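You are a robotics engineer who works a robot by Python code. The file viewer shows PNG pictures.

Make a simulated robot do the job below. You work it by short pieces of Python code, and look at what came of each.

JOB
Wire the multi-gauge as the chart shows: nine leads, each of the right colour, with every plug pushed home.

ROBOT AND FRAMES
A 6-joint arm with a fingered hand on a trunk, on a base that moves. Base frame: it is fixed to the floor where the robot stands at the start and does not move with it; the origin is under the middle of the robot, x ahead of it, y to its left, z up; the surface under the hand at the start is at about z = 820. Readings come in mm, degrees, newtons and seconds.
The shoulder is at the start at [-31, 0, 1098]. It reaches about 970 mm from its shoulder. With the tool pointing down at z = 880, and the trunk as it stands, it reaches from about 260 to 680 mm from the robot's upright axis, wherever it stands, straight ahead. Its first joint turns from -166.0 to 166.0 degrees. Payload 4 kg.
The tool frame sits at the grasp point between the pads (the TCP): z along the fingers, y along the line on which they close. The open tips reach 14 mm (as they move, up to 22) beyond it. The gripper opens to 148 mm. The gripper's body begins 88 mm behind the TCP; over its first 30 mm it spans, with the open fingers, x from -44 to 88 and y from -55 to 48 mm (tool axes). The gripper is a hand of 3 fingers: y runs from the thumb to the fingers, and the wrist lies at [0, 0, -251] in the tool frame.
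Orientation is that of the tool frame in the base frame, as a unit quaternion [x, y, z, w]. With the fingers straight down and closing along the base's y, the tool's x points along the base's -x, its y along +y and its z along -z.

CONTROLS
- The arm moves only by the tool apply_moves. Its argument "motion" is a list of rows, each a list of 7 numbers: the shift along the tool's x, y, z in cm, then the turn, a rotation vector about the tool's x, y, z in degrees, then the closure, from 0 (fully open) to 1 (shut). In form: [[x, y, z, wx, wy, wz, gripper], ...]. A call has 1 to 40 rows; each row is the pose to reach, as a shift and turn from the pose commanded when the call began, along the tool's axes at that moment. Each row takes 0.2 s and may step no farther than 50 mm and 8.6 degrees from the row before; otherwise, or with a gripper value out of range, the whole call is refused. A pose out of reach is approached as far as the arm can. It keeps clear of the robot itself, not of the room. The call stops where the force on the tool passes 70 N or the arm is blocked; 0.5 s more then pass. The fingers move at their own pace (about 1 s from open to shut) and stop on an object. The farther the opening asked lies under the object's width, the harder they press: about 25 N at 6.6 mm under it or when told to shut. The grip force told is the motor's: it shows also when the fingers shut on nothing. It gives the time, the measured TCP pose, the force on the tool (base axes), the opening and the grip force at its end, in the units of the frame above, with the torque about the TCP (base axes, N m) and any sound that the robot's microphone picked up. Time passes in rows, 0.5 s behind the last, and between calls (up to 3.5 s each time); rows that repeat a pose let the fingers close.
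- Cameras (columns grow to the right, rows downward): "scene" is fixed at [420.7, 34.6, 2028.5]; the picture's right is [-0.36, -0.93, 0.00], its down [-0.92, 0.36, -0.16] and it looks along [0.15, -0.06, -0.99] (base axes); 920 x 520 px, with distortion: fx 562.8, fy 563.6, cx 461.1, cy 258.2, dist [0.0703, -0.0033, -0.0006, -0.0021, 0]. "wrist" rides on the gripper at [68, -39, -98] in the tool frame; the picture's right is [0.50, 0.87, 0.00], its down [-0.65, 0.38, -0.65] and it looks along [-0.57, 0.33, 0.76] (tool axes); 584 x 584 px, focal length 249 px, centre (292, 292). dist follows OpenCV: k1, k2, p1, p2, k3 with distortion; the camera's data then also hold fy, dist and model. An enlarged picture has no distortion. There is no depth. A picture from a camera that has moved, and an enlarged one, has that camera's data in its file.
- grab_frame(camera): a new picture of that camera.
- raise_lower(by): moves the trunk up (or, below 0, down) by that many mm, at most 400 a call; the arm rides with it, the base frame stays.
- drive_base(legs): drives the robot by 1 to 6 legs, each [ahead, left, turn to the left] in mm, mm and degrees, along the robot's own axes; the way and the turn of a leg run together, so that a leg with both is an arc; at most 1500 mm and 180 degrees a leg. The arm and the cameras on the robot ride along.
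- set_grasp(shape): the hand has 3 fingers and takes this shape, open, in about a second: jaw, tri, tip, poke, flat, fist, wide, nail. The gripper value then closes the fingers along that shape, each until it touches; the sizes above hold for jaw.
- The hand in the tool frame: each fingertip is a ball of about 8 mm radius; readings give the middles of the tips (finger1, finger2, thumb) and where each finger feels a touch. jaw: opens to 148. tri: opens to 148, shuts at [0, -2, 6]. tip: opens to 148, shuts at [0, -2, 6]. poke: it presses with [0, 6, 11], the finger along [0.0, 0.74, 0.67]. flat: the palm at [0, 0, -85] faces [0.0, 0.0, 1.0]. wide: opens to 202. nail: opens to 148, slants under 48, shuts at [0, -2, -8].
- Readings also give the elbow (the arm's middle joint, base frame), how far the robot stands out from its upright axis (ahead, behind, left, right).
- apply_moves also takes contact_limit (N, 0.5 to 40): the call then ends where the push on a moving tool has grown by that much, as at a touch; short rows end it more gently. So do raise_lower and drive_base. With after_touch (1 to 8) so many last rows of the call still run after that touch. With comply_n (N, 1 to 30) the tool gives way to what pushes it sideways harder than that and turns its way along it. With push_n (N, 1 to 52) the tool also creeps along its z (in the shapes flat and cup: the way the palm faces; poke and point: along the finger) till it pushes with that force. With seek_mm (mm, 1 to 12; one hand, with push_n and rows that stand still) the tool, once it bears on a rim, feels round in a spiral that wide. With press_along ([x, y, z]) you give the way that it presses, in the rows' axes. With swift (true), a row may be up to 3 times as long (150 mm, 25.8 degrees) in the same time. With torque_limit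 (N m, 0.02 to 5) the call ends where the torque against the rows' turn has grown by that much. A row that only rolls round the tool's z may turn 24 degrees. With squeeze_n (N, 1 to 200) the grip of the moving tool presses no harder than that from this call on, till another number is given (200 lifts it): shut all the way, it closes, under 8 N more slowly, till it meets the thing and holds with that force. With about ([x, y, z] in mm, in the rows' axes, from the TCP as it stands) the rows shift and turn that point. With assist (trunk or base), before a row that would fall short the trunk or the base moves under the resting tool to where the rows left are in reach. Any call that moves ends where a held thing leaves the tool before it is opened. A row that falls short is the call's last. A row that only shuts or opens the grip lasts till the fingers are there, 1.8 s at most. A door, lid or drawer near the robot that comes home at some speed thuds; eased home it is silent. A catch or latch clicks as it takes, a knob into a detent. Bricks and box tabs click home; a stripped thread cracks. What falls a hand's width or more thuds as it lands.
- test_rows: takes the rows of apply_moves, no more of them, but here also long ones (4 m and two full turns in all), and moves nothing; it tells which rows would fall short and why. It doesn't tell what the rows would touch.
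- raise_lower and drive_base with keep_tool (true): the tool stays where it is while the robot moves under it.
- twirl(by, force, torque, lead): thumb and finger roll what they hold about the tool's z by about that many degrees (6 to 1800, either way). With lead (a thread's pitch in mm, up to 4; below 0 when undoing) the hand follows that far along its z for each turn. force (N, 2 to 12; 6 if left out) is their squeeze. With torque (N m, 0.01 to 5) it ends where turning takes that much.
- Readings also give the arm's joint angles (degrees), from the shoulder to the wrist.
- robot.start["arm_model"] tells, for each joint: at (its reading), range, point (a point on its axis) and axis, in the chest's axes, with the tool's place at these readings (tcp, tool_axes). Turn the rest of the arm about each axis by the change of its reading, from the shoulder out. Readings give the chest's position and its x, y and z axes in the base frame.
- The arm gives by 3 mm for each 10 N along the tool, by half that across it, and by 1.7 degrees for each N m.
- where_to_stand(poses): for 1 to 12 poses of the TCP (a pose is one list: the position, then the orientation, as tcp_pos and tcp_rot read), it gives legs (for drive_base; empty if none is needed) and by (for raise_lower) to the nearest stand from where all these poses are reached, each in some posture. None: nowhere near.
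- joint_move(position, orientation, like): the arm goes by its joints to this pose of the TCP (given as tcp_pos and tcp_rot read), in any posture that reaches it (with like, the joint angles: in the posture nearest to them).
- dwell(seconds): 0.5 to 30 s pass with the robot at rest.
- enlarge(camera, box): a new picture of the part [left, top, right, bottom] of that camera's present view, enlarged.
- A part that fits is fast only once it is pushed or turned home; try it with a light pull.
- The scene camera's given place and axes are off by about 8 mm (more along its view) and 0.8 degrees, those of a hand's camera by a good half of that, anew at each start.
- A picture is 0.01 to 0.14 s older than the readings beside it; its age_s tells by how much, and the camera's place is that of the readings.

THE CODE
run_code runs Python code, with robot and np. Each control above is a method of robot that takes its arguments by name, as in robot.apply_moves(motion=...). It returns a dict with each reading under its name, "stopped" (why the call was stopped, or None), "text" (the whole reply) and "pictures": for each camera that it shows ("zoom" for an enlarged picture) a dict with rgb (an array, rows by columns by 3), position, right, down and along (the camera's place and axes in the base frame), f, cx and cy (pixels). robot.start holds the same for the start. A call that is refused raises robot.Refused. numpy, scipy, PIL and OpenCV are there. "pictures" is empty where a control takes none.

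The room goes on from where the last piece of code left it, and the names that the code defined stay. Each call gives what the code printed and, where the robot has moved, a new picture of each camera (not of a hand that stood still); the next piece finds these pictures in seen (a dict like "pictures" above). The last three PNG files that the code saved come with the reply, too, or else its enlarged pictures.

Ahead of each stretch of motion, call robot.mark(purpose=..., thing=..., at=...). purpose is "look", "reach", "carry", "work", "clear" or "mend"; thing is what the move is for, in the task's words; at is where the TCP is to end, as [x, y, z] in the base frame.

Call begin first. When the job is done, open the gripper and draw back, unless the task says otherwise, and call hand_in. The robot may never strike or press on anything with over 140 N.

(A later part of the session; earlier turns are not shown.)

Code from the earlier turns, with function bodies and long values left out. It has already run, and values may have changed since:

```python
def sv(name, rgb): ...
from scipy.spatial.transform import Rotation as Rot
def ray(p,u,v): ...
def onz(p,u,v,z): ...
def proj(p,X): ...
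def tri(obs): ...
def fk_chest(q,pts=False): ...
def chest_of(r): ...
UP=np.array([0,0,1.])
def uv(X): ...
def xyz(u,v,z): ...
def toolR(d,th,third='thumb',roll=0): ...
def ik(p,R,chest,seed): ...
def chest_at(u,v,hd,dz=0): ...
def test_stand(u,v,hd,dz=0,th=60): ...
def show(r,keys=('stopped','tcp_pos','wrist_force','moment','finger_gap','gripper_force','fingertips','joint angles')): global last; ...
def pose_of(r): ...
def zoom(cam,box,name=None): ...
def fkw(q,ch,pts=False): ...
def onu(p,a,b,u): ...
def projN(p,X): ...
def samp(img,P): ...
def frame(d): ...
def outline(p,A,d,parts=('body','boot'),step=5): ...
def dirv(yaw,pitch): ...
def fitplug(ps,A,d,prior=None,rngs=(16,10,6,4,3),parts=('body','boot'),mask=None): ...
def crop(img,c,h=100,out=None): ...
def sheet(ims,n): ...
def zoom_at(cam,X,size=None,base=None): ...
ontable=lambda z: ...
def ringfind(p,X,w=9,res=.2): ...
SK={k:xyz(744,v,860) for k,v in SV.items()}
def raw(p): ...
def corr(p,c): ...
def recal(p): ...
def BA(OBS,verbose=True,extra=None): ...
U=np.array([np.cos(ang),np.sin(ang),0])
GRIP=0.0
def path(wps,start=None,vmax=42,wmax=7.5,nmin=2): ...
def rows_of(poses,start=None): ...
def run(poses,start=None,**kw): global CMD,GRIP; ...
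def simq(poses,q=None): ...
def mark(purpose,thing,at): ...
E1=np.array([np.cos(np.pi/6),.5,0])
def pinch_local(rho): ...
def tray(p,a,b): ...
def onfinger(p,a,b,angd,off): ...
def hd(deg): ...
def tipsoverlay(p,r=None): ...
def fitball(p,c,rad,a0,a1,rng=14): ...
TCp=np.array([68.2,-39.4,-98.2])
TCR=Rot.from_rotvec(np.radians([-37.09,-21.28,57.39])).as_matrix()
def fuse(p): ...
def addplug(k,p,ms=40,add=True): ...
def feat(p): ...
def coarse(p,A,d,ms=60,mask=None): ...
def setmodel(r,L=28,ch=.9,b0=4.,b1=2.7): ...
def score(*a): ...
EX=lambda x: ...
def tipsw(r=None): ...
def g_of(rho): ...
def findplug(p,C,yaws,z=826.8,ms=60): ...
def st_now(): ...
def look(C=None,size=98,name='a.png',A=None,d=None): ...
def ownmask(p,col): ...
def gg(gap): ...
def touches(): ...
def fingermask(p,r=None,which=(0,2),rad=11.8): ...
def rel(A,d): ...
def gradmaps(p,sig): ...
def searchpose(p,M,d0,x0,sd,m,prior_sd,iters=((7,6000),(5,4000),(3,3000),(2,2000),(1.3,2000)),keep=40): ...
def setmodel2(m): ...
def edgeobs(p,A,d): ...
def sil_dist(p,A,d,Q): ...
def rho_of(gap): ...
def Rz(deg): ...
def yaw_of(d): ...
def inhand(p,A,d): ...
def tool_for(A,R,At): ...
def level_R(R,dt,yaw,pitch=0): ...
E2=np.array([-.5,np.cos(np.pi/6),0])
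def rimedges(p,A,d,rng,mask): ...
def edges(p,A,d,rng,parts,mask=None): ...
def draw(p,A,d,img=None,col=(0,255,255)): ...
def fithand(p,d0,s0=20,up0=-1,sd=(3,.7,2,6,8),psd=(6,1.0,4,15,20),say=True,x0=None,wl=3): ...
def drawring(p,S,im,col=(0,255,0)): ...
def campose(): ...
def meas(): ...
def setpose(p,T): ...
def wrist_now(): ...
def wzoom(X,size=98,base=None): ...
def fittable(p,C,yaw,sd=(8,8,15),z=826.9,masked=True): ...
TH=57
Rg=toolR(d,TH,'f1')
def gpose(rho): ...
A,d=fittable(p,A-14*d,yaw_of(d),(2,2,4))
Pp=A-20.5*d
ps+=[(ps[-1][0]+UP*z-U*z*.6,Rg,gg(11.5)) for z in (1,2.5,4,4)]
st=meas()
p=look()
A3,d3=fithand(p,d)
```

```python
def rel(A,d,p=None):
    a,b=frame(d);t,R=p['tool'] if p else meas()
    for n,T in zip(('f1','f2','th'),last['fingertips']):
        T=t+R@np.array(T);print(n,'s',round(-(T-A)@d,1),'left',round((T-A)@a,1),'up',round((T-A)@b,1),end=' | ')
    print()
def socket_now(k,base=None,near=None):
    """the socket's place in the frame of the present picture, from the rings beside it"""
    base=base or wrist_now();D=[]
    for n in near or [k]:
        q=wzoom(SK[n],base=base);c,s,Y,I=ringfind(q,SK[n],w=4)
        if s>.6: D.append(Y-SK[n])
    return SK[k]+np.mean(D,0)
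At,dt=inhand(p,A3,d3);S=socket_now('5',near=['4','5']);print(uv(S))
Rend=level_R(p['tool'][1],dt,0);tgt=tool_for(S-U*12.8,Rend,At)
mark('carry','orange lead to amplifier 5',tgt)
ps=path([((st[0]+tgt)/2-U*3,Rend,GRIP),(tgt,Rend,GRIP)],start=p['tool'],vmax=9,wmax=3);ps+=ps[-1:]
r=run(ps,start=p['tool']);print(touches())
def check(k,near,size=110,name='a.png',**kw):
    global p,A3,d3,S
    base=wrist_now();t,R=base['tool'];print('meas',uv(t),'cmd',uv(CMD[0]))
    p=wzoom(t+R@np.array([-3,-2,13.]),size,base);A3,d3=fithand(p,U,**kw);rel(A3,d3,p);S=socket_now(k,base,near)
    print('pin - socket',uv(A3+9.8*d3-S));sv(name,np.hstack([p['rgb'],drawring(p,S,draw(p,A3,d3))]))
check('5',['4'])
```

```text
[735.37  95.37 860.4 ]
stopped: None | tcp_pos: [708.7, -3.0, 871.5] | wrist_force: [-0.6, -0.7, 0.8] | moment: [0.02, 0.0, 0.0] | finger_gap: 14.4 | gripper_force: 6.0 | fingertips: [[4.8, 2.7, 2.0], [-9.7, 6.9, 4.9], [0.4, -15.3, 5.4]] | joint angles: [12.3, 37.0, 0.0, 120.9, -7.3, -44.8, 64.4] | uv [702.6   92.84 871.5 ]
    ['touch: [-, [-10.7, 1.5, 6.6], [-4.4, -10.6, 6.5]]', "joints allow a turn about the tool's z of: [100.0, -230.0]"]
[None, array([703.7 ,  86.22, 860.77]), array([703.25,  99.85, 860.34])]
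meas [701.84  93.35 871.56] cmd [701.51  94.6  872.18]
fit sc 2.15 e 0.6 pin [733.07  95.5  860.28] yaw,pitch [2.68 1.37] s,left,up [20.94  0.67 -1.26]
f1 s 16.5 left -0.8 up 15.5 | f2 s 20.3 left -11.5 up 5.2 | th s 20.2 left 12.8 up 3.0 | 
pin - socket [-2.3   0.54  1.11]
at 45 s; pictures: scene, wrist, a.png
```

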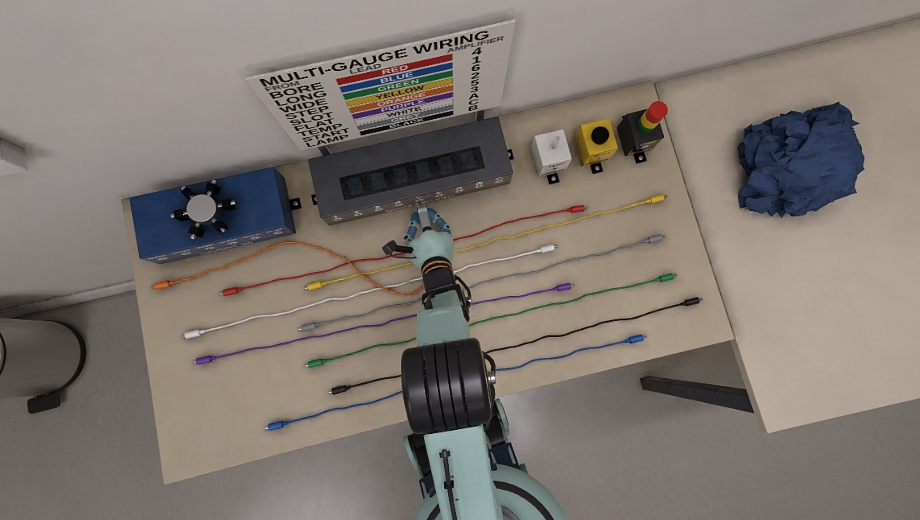

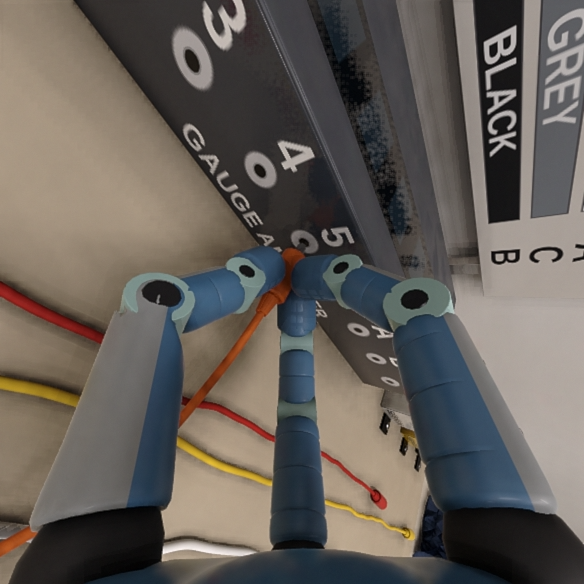

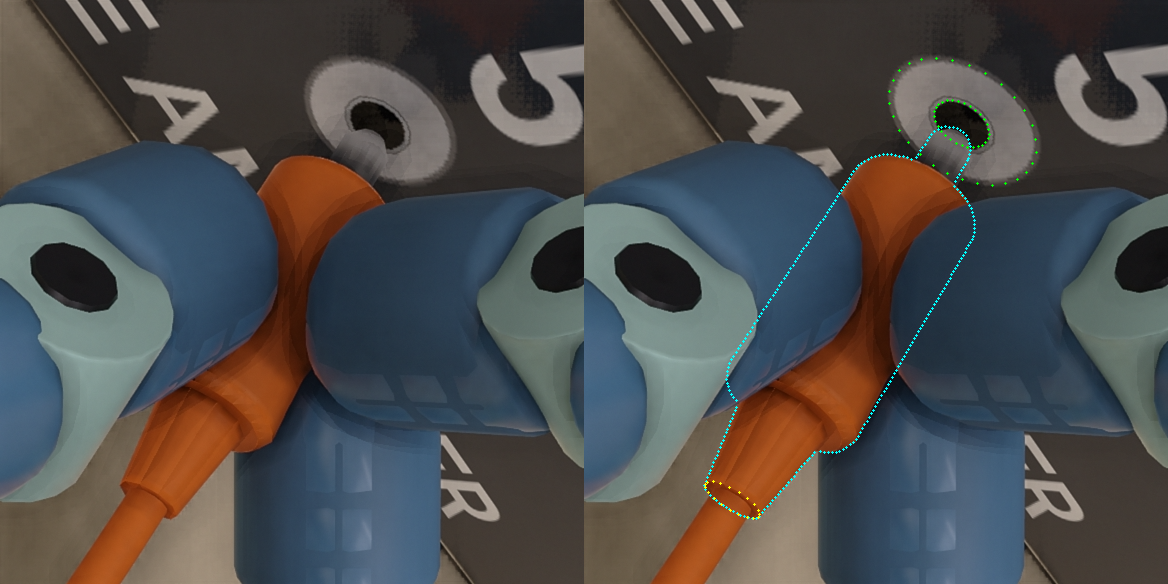

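```python
t,R=p['tool'];e=S-(A3+9.8*d3);gap=e@U;e-=U*gap
ps=[(t+e+U*x,R,GRIP) for x in (.3,1.5,2.8,4.1,5.4)]
mark('work','push the orange plug into amplifier 5',ps[-1][0]+U*7)
r=run(ps,start=p['tool'],contact_limit=3,squeeze_n=5);print(touches())
check('5',['4'])
```

```text
stopped: None | tcp_pos: [713.4, -3.1, 870.5] | wrist_force: [-3.2, 0.4, 0.6] | moment: [0.01, 0.03, -0.01] | finger_gap: 13.4 | gripper_force: 5.5 | fingertips: [[5.6, 3.8, 2.6], [-12.2, 5.8, 5.3], [0.4, -15.3, 5.4]] | joint angles: [12.3, 37.6, 0.0, 119.8, -7.4, -44.2, 64.5] | uv [707.27  93.38 870.5 ]
    ['touch: [-, [-9.9, 0.2, 5.9], [-3.6, -10.8, 7.5]]', "joints allow a turn about the tool's z of: [100.0, -230.0]"]
[None, array([707.78,  88.28, 860.18]), array([709.03, 100.97, 859.31])]
meas [706.91  93.21 870.29] cmd [707.24  92.81 870.44]
fit sc 2.15 e 0.67 pin [737.43  95.68 860.07] yaw,pitch [2.46 6.44] s,left,up [20.86  1.12 -1.67]
f1 s 13.2 left -1.9 up 17.2 | f2 s 20.5 left -12.3 up 4.3 | th s 19.3 left 12.3 up 4.5 | 
pin - socket [2.07 0.36 0.01]
at 46 s; pictures: scene, wrist, a.png
```

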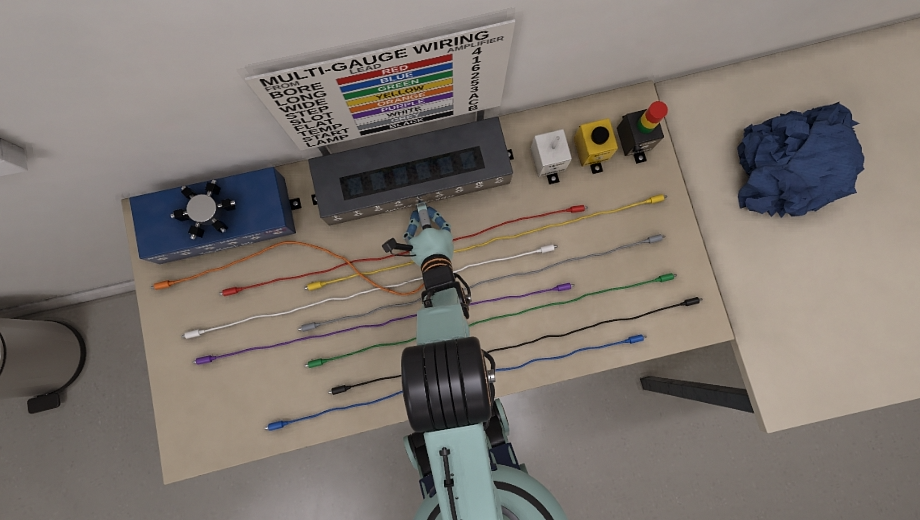

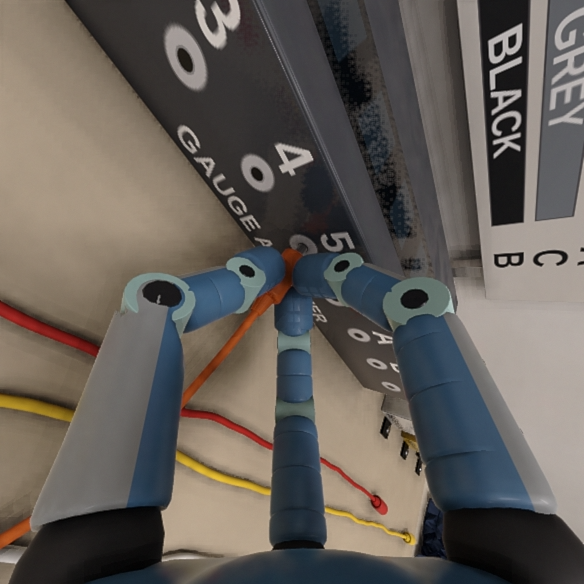

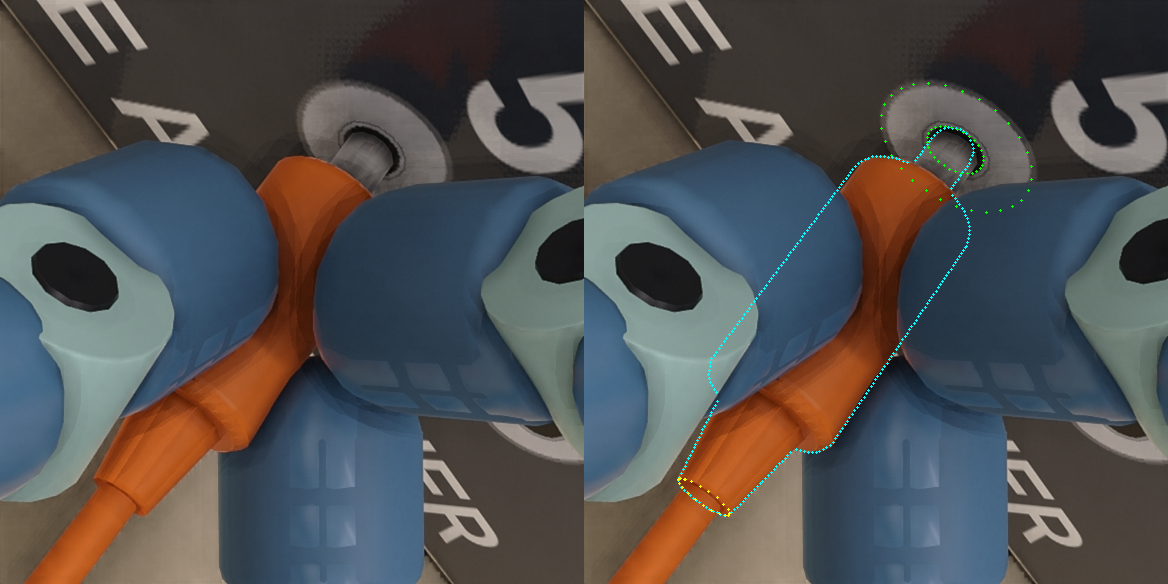

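```python
t,R=CMD
ps=[(t+UP*z+U*x,R,GRIP) for x,z in ((0,2),(0,3.8),(1,4.6),(2,5.2),(3,5.6))]
r=run(ps,start=CMD,contact_limit=8,squeeze_n=6);print(touches())
check('5',['4'])
```

```text
stopped: None | tcp_pos: [714.9, -3.4, 877.9] | wrist_force: [-2.8, 1.3, -0.5] | moment: [0.05, 0.06, 0.0] | finger_gap: 14.1 | gripper_force: 6.0 | fingertips: [[5.4, 3.2, 1.6], [-10.0, 6.1, 4.9], [0.4, -15.3, 5.4]] | joint angles: [12.3, 36.7, 0.0, 119.7, -7.5, -43.2, 64.7] | uv [708.8   93.28 877.9 ]
    ['touch: [-, [-10.1, 0.3, 5.4], [-3.6, -11.4, 6.4]]', "joints allow a turn about the tool's z of: [100.0, -230.0]"]
[None, array([708.82,  88.  , 867.74]), array([709.46, 101.38, 867.05])]
meas [708.8   93.08 876.97] cmd [710.24  92.81 876.04]
fit sc 2.16 e 0.7 pin [738.26  95.06 860.2 ] yaw,pitch [ 2.43 -4.63] s,left,up [19.75  0.72 -3.37]
f1 s 16.7 left -1.0 up 19.2 | f2 s 19.6 left -11.0 up 7.0 | th s 19.1 left 12.7 up 5.4 | 
pin - socket [ 2.9   0.2  -0.03]
at 48 s; pictures: scene, wrist, a.png
```

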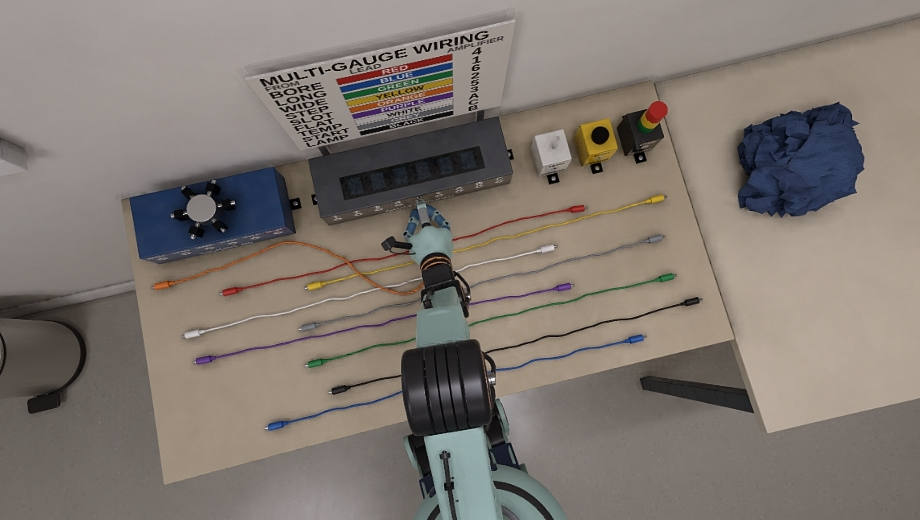

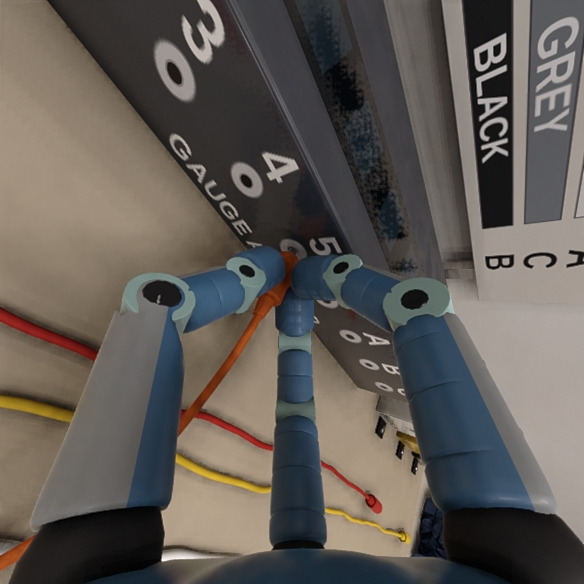

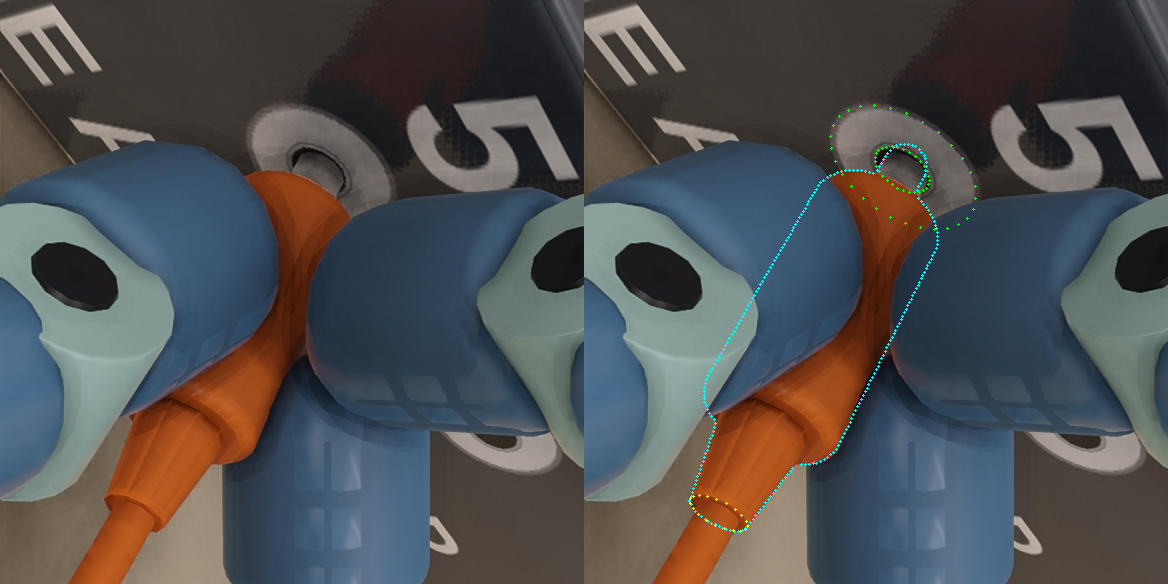

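```python
t,R=CMD
ps=[(t+UP*z+U*x,R,GRIP) for x,z in ((6,-1.2),(7.5,-1.5))]
r=run(ps,start=CMD,squeeze_n=6);print(touches())
check('5',['4'])
```

```text
stopped: stopped in row 2: the held thing left the tool; the commanded pose is now the measured one | tcp_pos: [723.3, -4.6, 875.5] | wrist_force: [-0.3, 0.8, -0.1] | moment: [-0.01, 0.03, -0.01] | finger_gap: 11.5 | gripper_force: 0.0 | fingertips: [[10.8, 5.4, 5.0], [-11.3, 5.8, 6.1], [0.3, -15.2, 6.8]] | joint angles: [12.1, 37.4, 0.0, 118.1, -7.4, -42.4, 64.7] | uv [717.28  93.23 875.5 ]
    ['touch: [[13.4, 7.7, 11.5], -, -]', "joints allow a turn about the tool's z of: [100.0, -230.0]", 'stopped in row 2: the held thing left the tool; the commanded pose is now the measured one']
[array([735.23,  93.33, 882.5 ]), None, None]
meas [717.25  93.67 875.18] cmd [717.74  92.81 874.54]
fit sc 1.69 e 0.8 pin [747.7   95.74 863.08] yaw,pitch [ 4.3  16.35] s,left,up [18.48 -0.18 -8.12]
f1 s 3.7 left 0.2 up 24.5 | f2 s 17.9 left -10.5 up 11.3 | th s 16.2 left 13.4 up 10.0 | 
pin - socket [12.33  0.61  2.79]
at 48 s; pictures: scene, wrist, a.png
```

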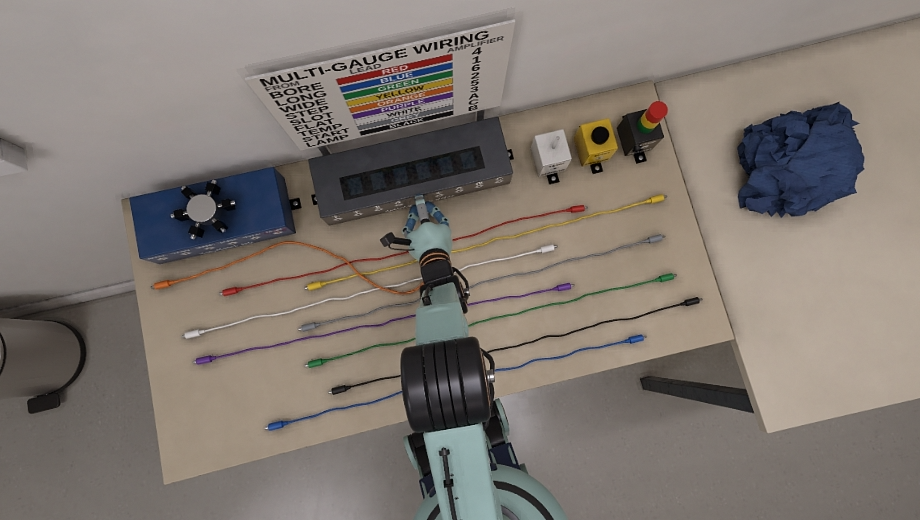

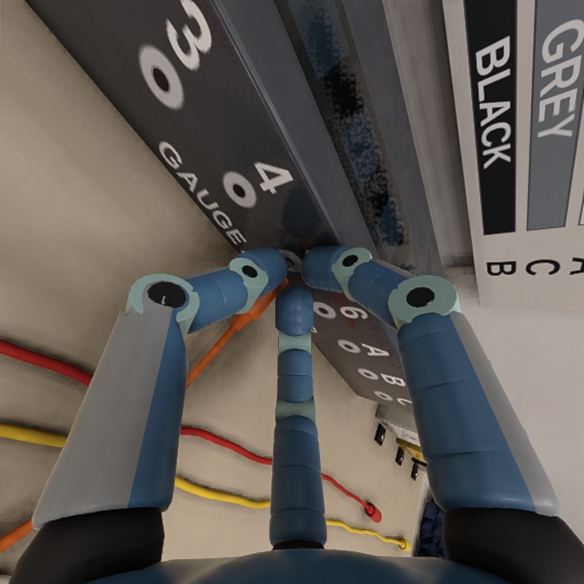

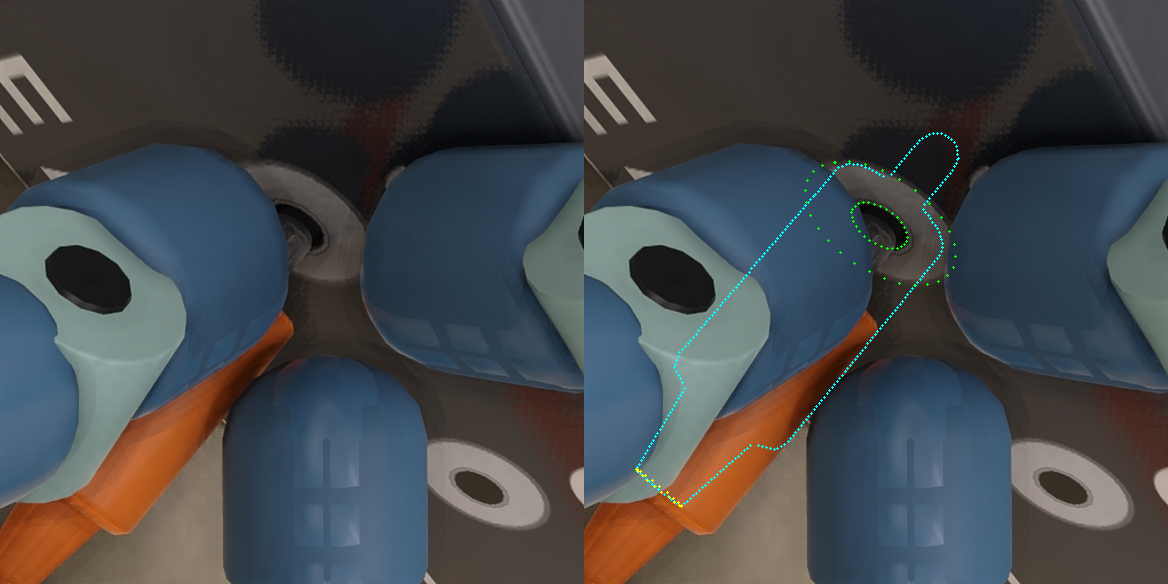

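```python
base=wrist_now();p=wzoom(S-U*20-UP*8,150,base);m=fingermask(p,which=(0,1,2),rad=11)
Mx=S+U*1.0
A,d,x,sc=searchpose(p,Mx,dirv(np.radians(-7.77),np.radians(22)),(-9.8,0,0,0,0),(1.5,.7,1,8,10),m,np.array([3,1.5,2,30,30]))
A,d,e=fitplug([p],A,d,prior=lambda A,d:(A+9.8*d-Mx)*.7,rngs=(6,4,3),parts=('body','boot','pin','rim'),mask=m)
print(x,sc,e,uv(A+9.8*d-S),yaw_of(d),np.degrees(np.arcsin(d[2])))
sv('a.png',np.hstack([p['rgb'],draw(p,A,d)]))
q=feat(recal(zoom_at('scene',SK['5']-U*90,240)));sv('b.png',q['rgb'])
```

```text
[-9.5   1.38 -1.75  9.78 -3.62] 2.024650041404197 0.47541471250819684 [1.35 0.87 0.7 ] 9.656147497027243 22.450460555113786
at 48 s; pictures: a.png, b.png
```

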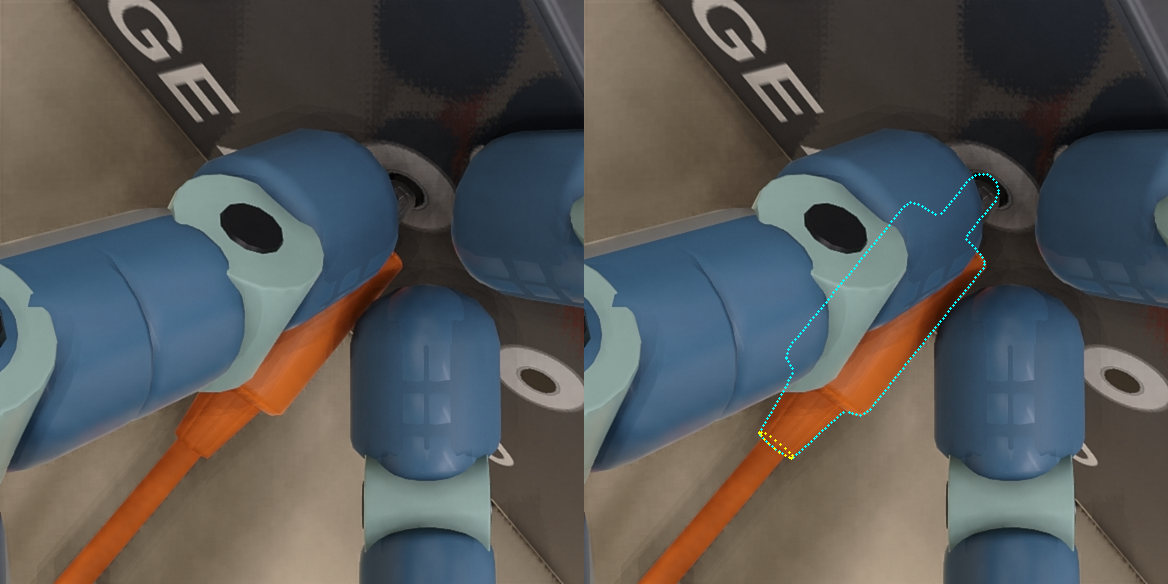

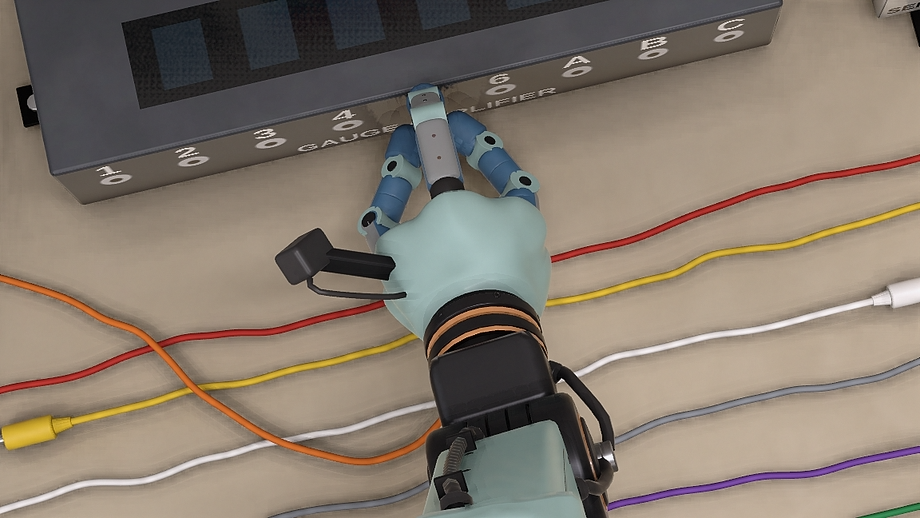

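```python
Ah,dh=A.copy(),d.copy()
Rg=toolR(hd(5),72,'f1');a_,b_=frame(dh)
Pp=Ah-22*dh-b_*4
st=meas()
mark('mend','orange lead: grip the hanging plug from below its middle',gpose(16))
mid=gpose(24.5)+UP*14-U*3
ps=path([(st[0]-U*6+UP*1,toolR(hd(1),60,'f1'),gg(26)),(mid,toolR(hd(4),68,'f1'),gg(33)),(gpose(24.5),Rg,gg(33))],start=st,vmax=8,wmax=3.5)
print(len(ps));r=run(ps,start=st,squeeze_n=3);print(touches())
base=wrist_now();print('meas',uv(base['tool'][0]),'cmd',uv(CMD[0]))
S=socket_now('5',base,['4']);print(uv(S))
p=wzoom(S-U*20-UP*8,130,base);m=fingermask(p,which=(0,2),rad=11)
Mx=S+U*1.0
A,d,x,sc=searchpose(p,Mx,dh,(-9.8,0,0,0,0),(1.5,.7,1,5,6),m,np.array([3,1.5,2,30,30]))
A,d,e=fitplug([p],A,d,prior=lambda A,d:(A+9.8*d-Mx)*.7,rngs=(6,4,3),parts=('body','boot','pin','rim'),mask=m)
print(sc,e,uv(A+9.8*d-S),yaw_of(d),np.degrees(np.arcsin(d[2])));rel(A,d,p)
sv('a.png',np.hstack([p['rgb'],drawring(p,S,draw(p,A,d))]))
```

```text
7
stopped: None | tcp_pos: [713.4, -7.3, 860.4] | wrist_force: [0.3, 0.0, -0.1] | moment: [0.03, 0.0, 0.01] | finger_gap: 33.5 | gripper_force: 0.0 | fingertips: [[20.9, 11.5, 5.8], [-21.2, 11.6, 5.3], [0.2, -23.7, 6.1]] | joint angles: [15.2, 47.0, 0.0, 120.0, -13.1, -68.0, 63.3] | uv [707.84  89.22 860.4 ]
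    ["joints allow a turn about the tool's z of: [100.0, -230.0]"]
[]
meas [707.83  89.31 859.19] cmd [707.33  91.15 858.65]
[735.37  94.97 860.81]
3.3451566764522465 0.7172045794304341 [0.4  0.64 0.71] 7.494260645673326 20.785516152453035
f1 s -1.8 left -2.7 up 22.8 | f2 s 22.4 left -23.3 up -4.8 | th s 19.4 left 17.9 up -5.4 |
at 50 s; pictures: scene, wrist, a.png
```

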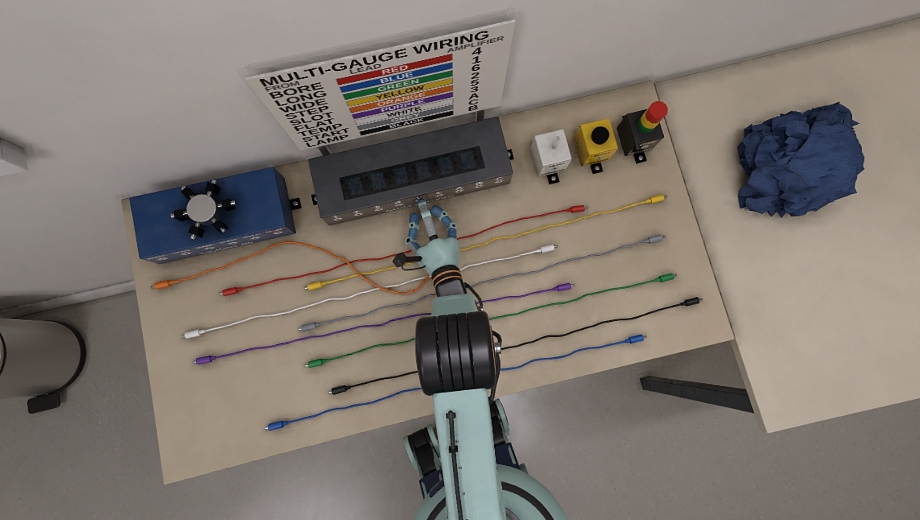

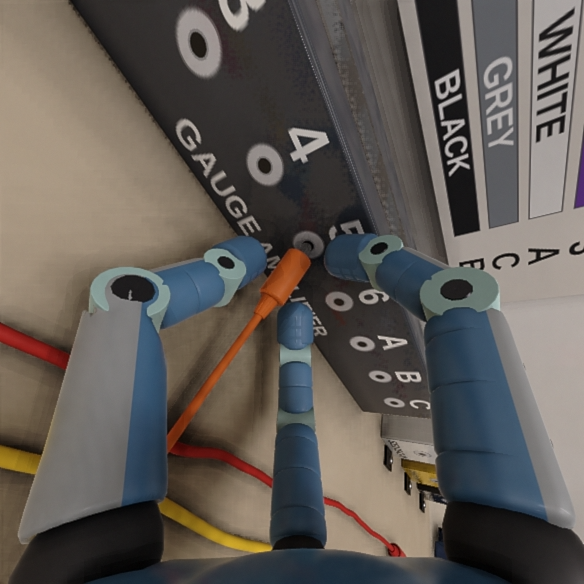

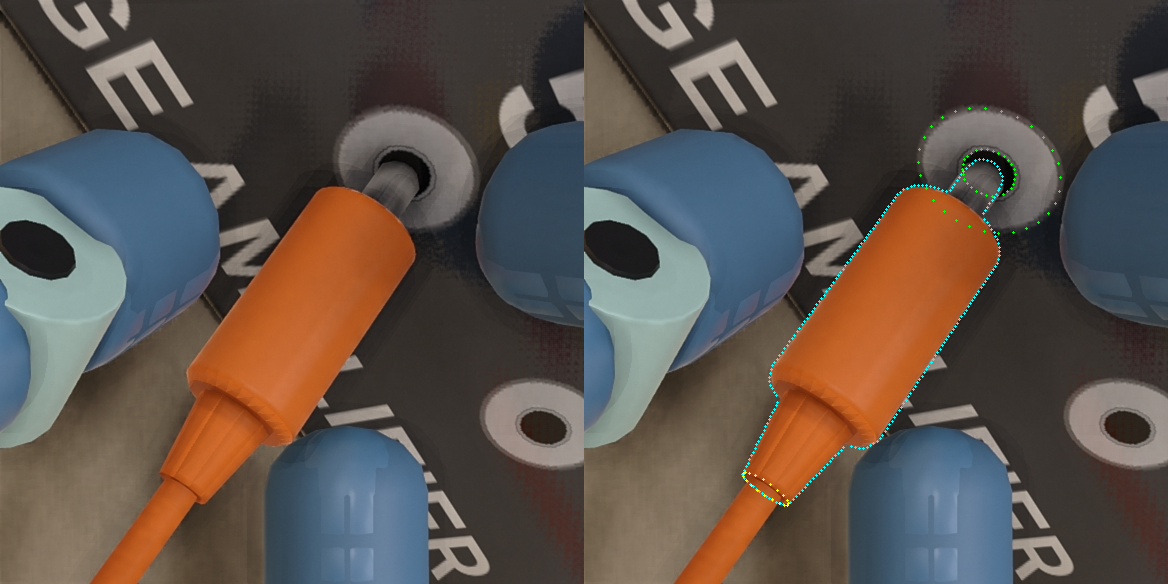

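```python
Ah,dh=A+np.array(xyz(.7,-.6,-.8)),d.copy();tip=Ah+9.8*dh
st=p['tool'];a_,b_=frame(dh);Pp=Ah-21.5*dh-b_*4
ps=[(gpose(rho_of(g)),Rg,gg(g)) for g in (29,24,19,15)]+[(gpose(15.5),Rg,gg(11.5))]
y0,p0_=yaw_of(dh),np.degrees(np.arcsin(dh[2]))
for w in (.25,.55,.85,1,1):
    dd=hd(y0*(1-w))*np.cos(np.radians(p0_*(1-w)))+UP*np.sin(np.radians(p0_*(1-w)));Pp=tip+U*w*.5-31.3*dd-frame(dd)[1]*4
    Rg=toolR(hd(5*(1-w)),72,'f1');ps.append((gpose(15.5),Rg,gg(11.5)))
r=run(ps,start=st,squeeze_n=4);print(touches())
check('5',['4'],up0=5,sd=(3,.7,2.5,6,8))
```

```text
stopped: None | tcp_pos: [708.2, 1.1, 866.0] | wrist_force: [-0.2, 0.2, -0.6] | moment: [0.0, 0.0, 0.0] | finger_gap: 19.4 | gripper_force: 3.0 | fingertips: [[11.8, 7.1, 4.0], [-12.1, 8.6, 5.4], [-0.4, -15.5, 4.5]] | joint angles: [11.7, 45.8, 0.0, 122.2, -4.7, -69.2, 62.4] | uv [701.55  96.84 866.  ]
    ['touch: [-, [-7.9, 3.6, 4.1], [-2.4, -10.4, 3.9]]', "joints allow a turn about the tool's z of: [110.0, -230.0]"]
[None, array([703.93,  89.79, 859.94]), array([703.06, 104.66, 857.9 ])]
meas [701.51  96.74 865.76] cmd [702.36  95.   865.95]
fit sc 2.25 e 0.85 pin [733.28  94.65 862.22] yaw,pitch [-6.16  4.31] s,left,up [19.83  1.01  5.43]
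f1 s 12.8 left -0.7 up 17.2 | f2 s 17.5 left -14.4 up -2.0 | th s 22.0 left 12.0 up -3.1 | 
pin - socket [-2.09 -0.24  2.53]
at 53 s; pictures: scene, wrist, a.png
```

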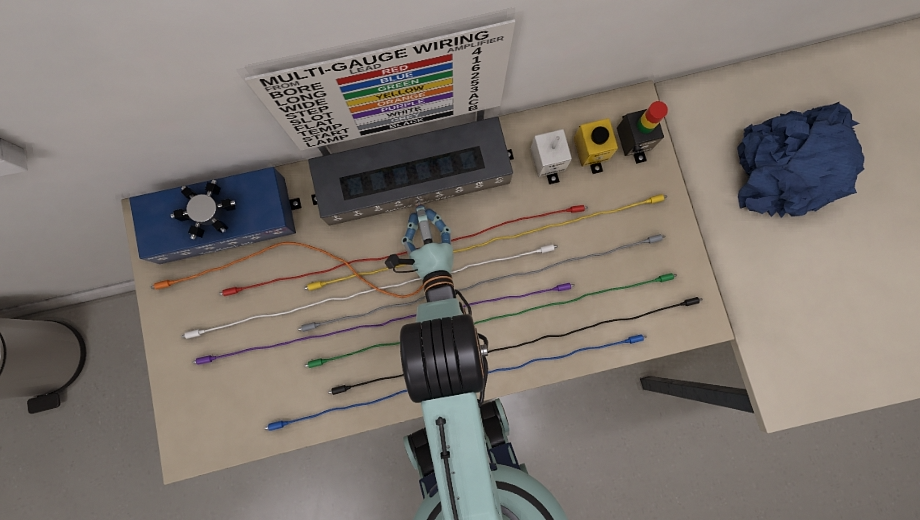

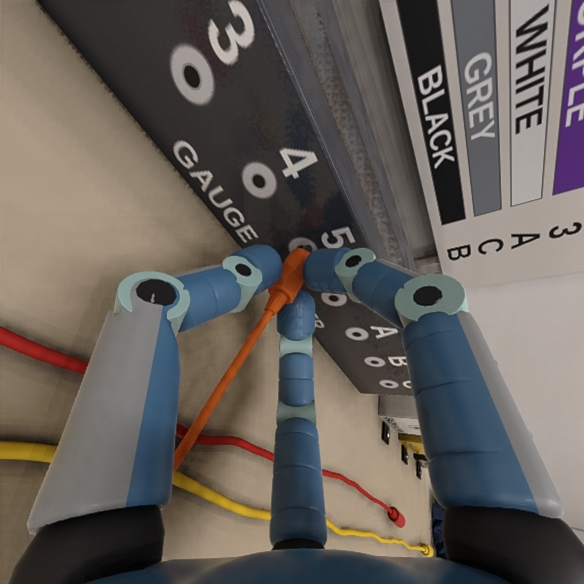

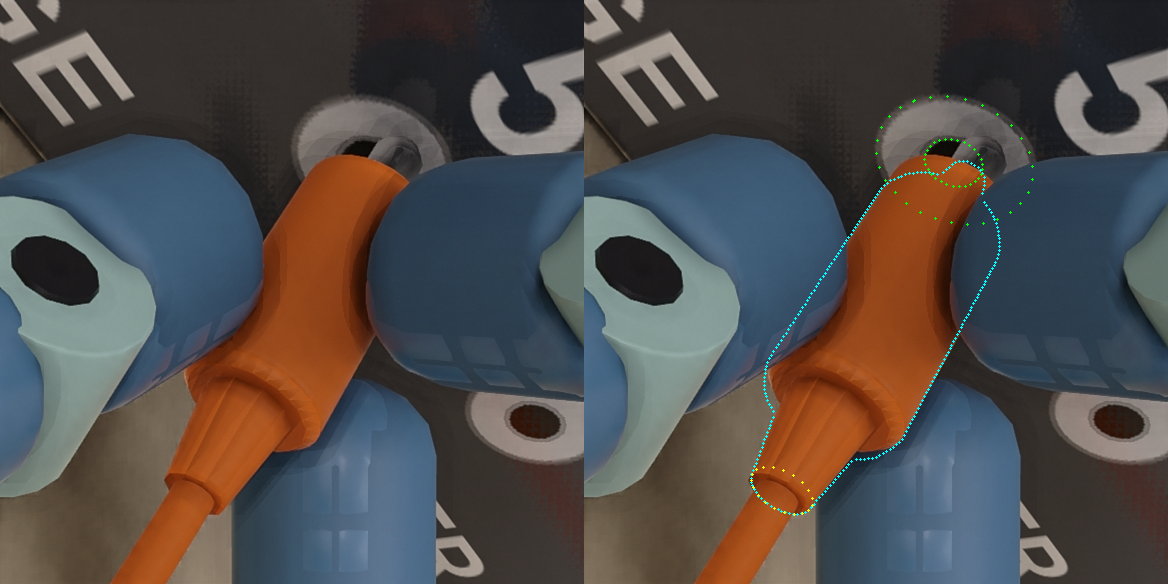

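```python
ps=[(CMD[0]-U*x,CMD[1],1.0) for x in (1.5,3,3,3,3,3)]
r=run(ps,start=CMD,squeeze_n=14);print(touches())
def fithand(p,d0,s0=20,up0=-1,sd=(3,.7,2,6,8),psd=(6,1.0,4,15,20),say=True,wl=3,pits=(0,)):
    m=fingermask(p);t,R=p['tool'];T=np.array(last['fingertips']);mid=(T[1]+T[2])/2
    M=t+R@(mid-E2*(mid@E2)-E1*2.7+[0,0,1]);best=[]
    for pit in pits:
        A,d,x,sc=searchpose(p,M,dirv(np.arctan2(d0[1],d0[0]),np.arcsin(d0[2])+np.radians(pit)),(s0,0,up0,0,0),sd,m,np.array(psd));best.append((sc,A,d))
    sc,A,d=max(best,key=lambda b:b[0])
    A,d,e=fitplug([p],A,d,prior=lambda A,d:np.array([((A-M)@frame(d)[0])*wl]),rngs=(6,4,3),parts=('body','boot','pin','rim'),mask=m);a,b=frame(d)
    if say: print('fit sc',np.round([b_[0] for b_ in best],2),'e',round(e,2),'pin',uv(A+9.8*d),'yaw,pitch',np.array([yaw_of(d),np.degrees(np.arcsin(d[2]))]),'s,left,up',np.array([(A-M)@d,(A-M)@a,(A-M)@b]))
    return A,d
check('5',['4'],up0=5,sd=(3,.7,2.5,6,6),pits=(5,15,25))
```

```text
stopped: None | tcp_pos: [704.8, 1.6, 864.8] | wrist_force: [0.2, 0.0, 0.1] | moment: [-0.02, 0.01, 0.02] | finger_gap: 16.9 | gripper_force: 9.5 | fingertips: [[7.0, 5.0, 3.8], [-11.4, 6.8, 5.2], [0.7, -15.0, 5.5]] | joint angles: [11.7, 45.9, 0.0, 122.6, -4.7, -69.7, 62.3] | uv [698.11  96.87 864.8 ]
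    ['mean force: [0.21, 0.01, -0.28]', 'touch: [[3.7, 0.5, 6.9], [-7.0, 3.5, 3.1], [-1.4, -9.6, 3.6]]', "joints allow a turn about the tool's z of: [110.0, -230.0]"]
[array([705.73,  98.29, 866.01]), array([699.76,  90.35, 859.73]), array([699.72, 104.5 , 858.  ])]
meas [698.76  97.1  864.85] cmd [699.36  95.   865.95]
fit sc [2.25 2.27 2.27] e 0.7 pin [731.95  98.35 863.61] yaw,pitch [1.23 8.76] s,left,up [21.32  0.56  4.95]
f1 s 15.6 left -1.5 up 12.3 | f2 s 21.3 left -12.2 up -1.8 | th s 20.7 left 12.8 up -2.3 | 
pin - socket [-3.42  3.49  3.73]
at 54 s; pictures: scene, wrist, a.png
```

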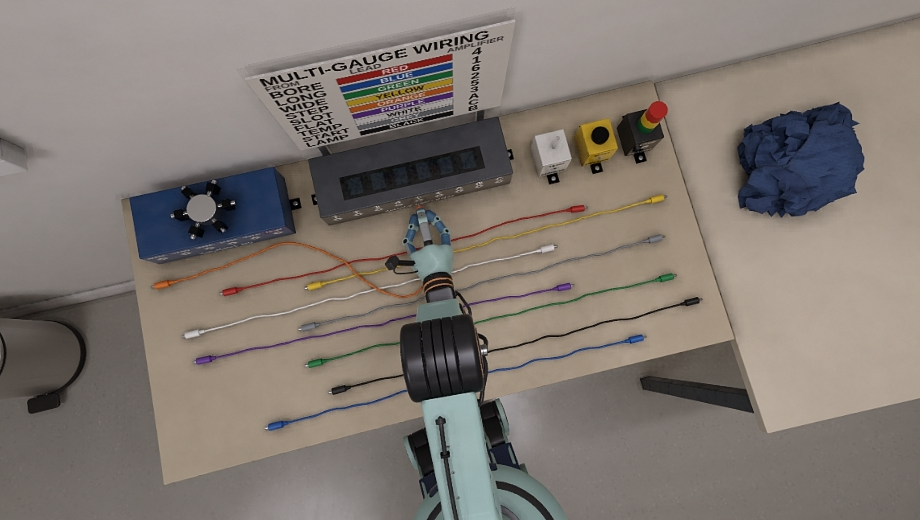

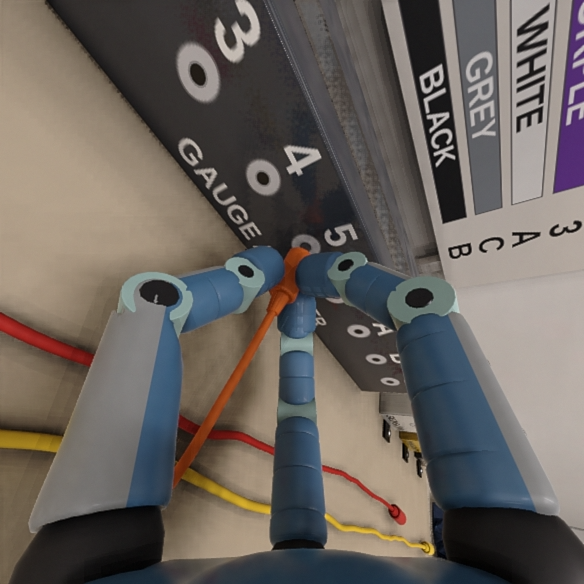

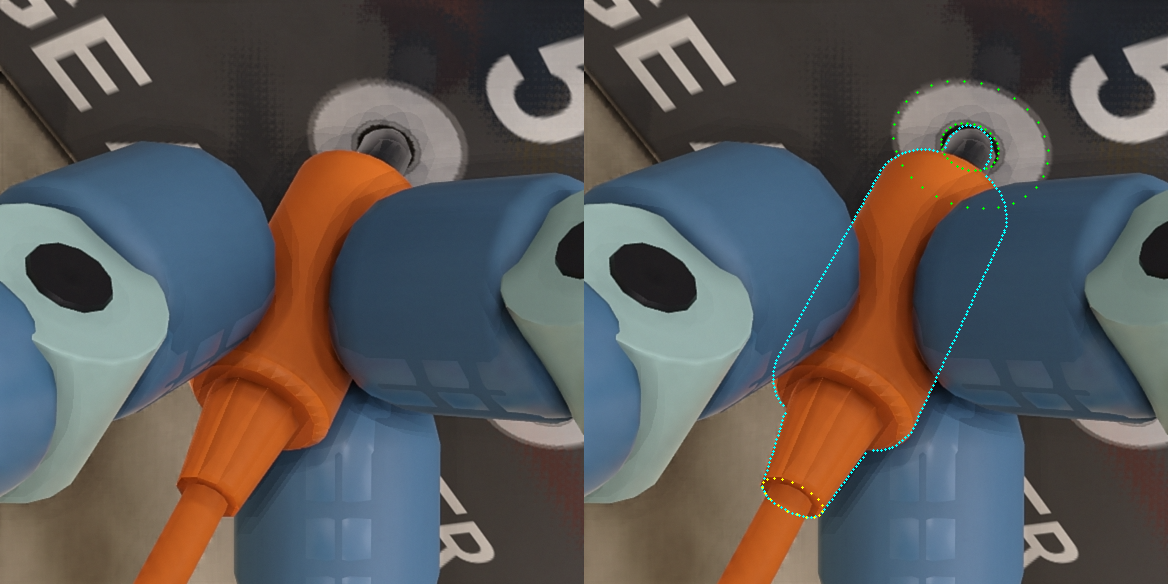

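```python
At,dt=inhand(p,A3,d3)
Rend=level_R(p['tool'][1],dt,0);tgt=tool_for(S-U*(9.8+1.5),Rend,At)
ps=path([(tgt-U*1.5,Rend,1.0),(tgt,Rend,1.0)],start=p['tool'],vmax=5,wmax=3);ps+=ps[-1:]
mark('carry','orange lead to amplifier 5',tgt)
r=run(ps,start=p['tool'],squeeze_n=14);print(touches())
check('5',['4'],up0=5,sd=(3,.7,2.5,6,6),pits=(0,6))
```

```text
stopped: None | tcp_pos: [707.4, -1.5, 868.6] | wrist_force: [1.0, -0.7, -0.6] | moment: [-0.01, 0.01, -0.01] | finger_gap: 16.1 | gripper_force: 9.7 | fingertips: [[6.9, 3.7, 2.9], [-10.9, 6.4, 5.6], [0.7, -15.0, 5.5]] | joint angles: [11.5, 40.4, 0.0, 121.9, -4.0, -54.6, 62.6] | uv [701.11  94.15 868.6 ]
    ['touch: [[2.6, 0.6, 6.6], [-8.2, 1.0, 5.1], [-2.3, -10.0, 5.0]]', "joints allow a turn about the tool's z of: [110.0, -230.0]"]
[array([708.17,  94.77, 867.94]), array([702.62,  89.13, 860.43]), array([702.64, 101.61, 860.1 ])]
meas [701.51  94.34 867.34] cmd [701.24  94.32 866.17]
fit sc [2.15 2.22] e 0.69 pin [733.97  95.12 860.73] yaw,pitch [-0.55 -0.41] s,left,up [20.89  1.12  4.82]
f1 s 16.7 left -0.9 up 12.1 | f2 s 20.5 left -12.1 up -1.7 | th s 20.7 left 12.2 up -2.2 | 
pin - socket [-1.39 -0.41  0.32]
at 56 s; pictures: scene, wrist, a.png
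```

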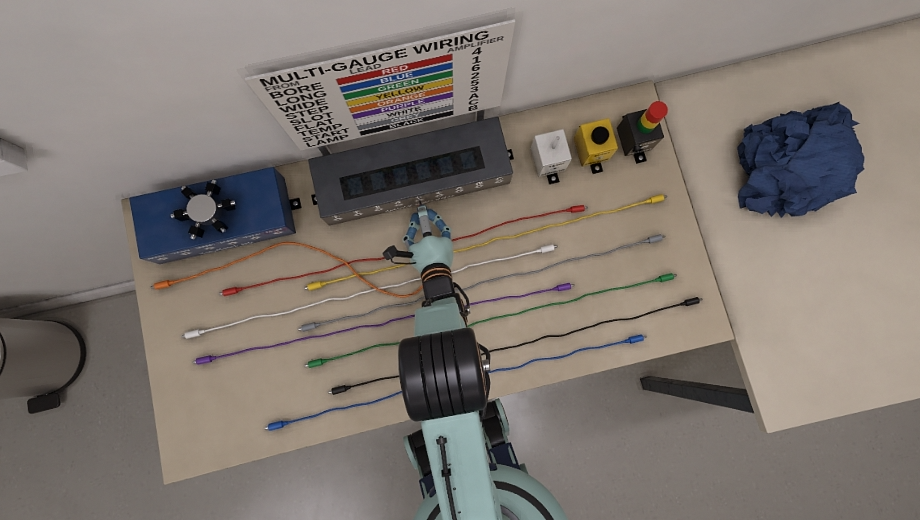

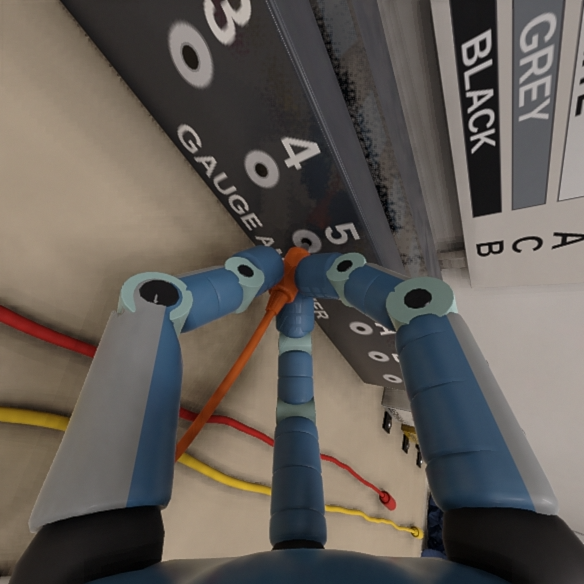

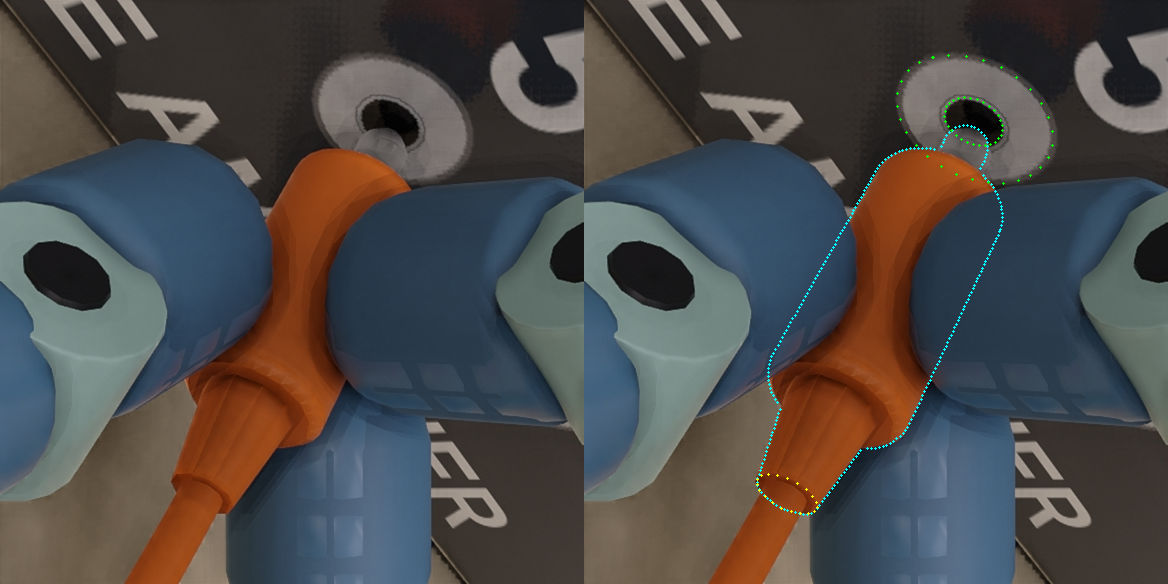

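```python
t,R=p['tool'];e=S-(A3+9.8*d3);gap=e@U;e-=U*gap
ps=[(t+e+U*x,R,1.0) for x in (1.4,3.4,5.4,7.4,7.4,7.4)]
mark('work','push the orange plug into amplifier 5',t+e+U*(gap+9.8))
r=run(ps,start=p['tool'],contact_limit=14);print(touches())
check('5',['4'],up0=5,sd=(3,.7,2.5,6,6),pits=(0,6))
```

```text
stopped: None | tcp_pos: [713.0, -3.2, 867.2] | wrist_force: [-3.9, 0.3, 2.1] | moment: [0.01, -0.03, 0.07] | finger_gap: 17.6 | gripper_force: 14.1 | fingertips: [[7.5, 3.8, 2.3], [-11.3, 6.6, 3.4], [0.7, -15.0, 5.5]] | joint angles: [11.5, 40.7, 0.0, 120.8, -4.0, -53.8, 62.7] | uv [706.89  93.22 867.2 ]
    ['mean force: [-4.71, 0.86, 1.17]', 'touch: [[4.4, 1.4, 8.6], [-7.6, 2.3, 3.3], [-1.8, -10.1, 3.4]]', "joints allow a turn about the tool's z of: [110.0, -230.0]"]
[array([716.61,  94.02, 867.4 ]), array([707.3 ,  87.41, 860.88]), array([707.14, 101.06, 859.76])]
meas [707.12  93.66 867.23] cmd [708.91  94.75 867.02]
fit sc [2.17 2.1 ] e 0.78 pin [738.75  95.01 860.27] yaw,pitch [ 0.19 -0.24] s,left,up [21.14  1.26  4.  ]
f1 s 16.1 left -0.9 up 13.3 | f2 s 21.9 left -12.6 up -0.5 | th s 19.7 left 12.1 up -1.8 | 
pin - socket [3.39 0.26 0.24]
at 57 s; pictures: scene, wrist, a.png
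```

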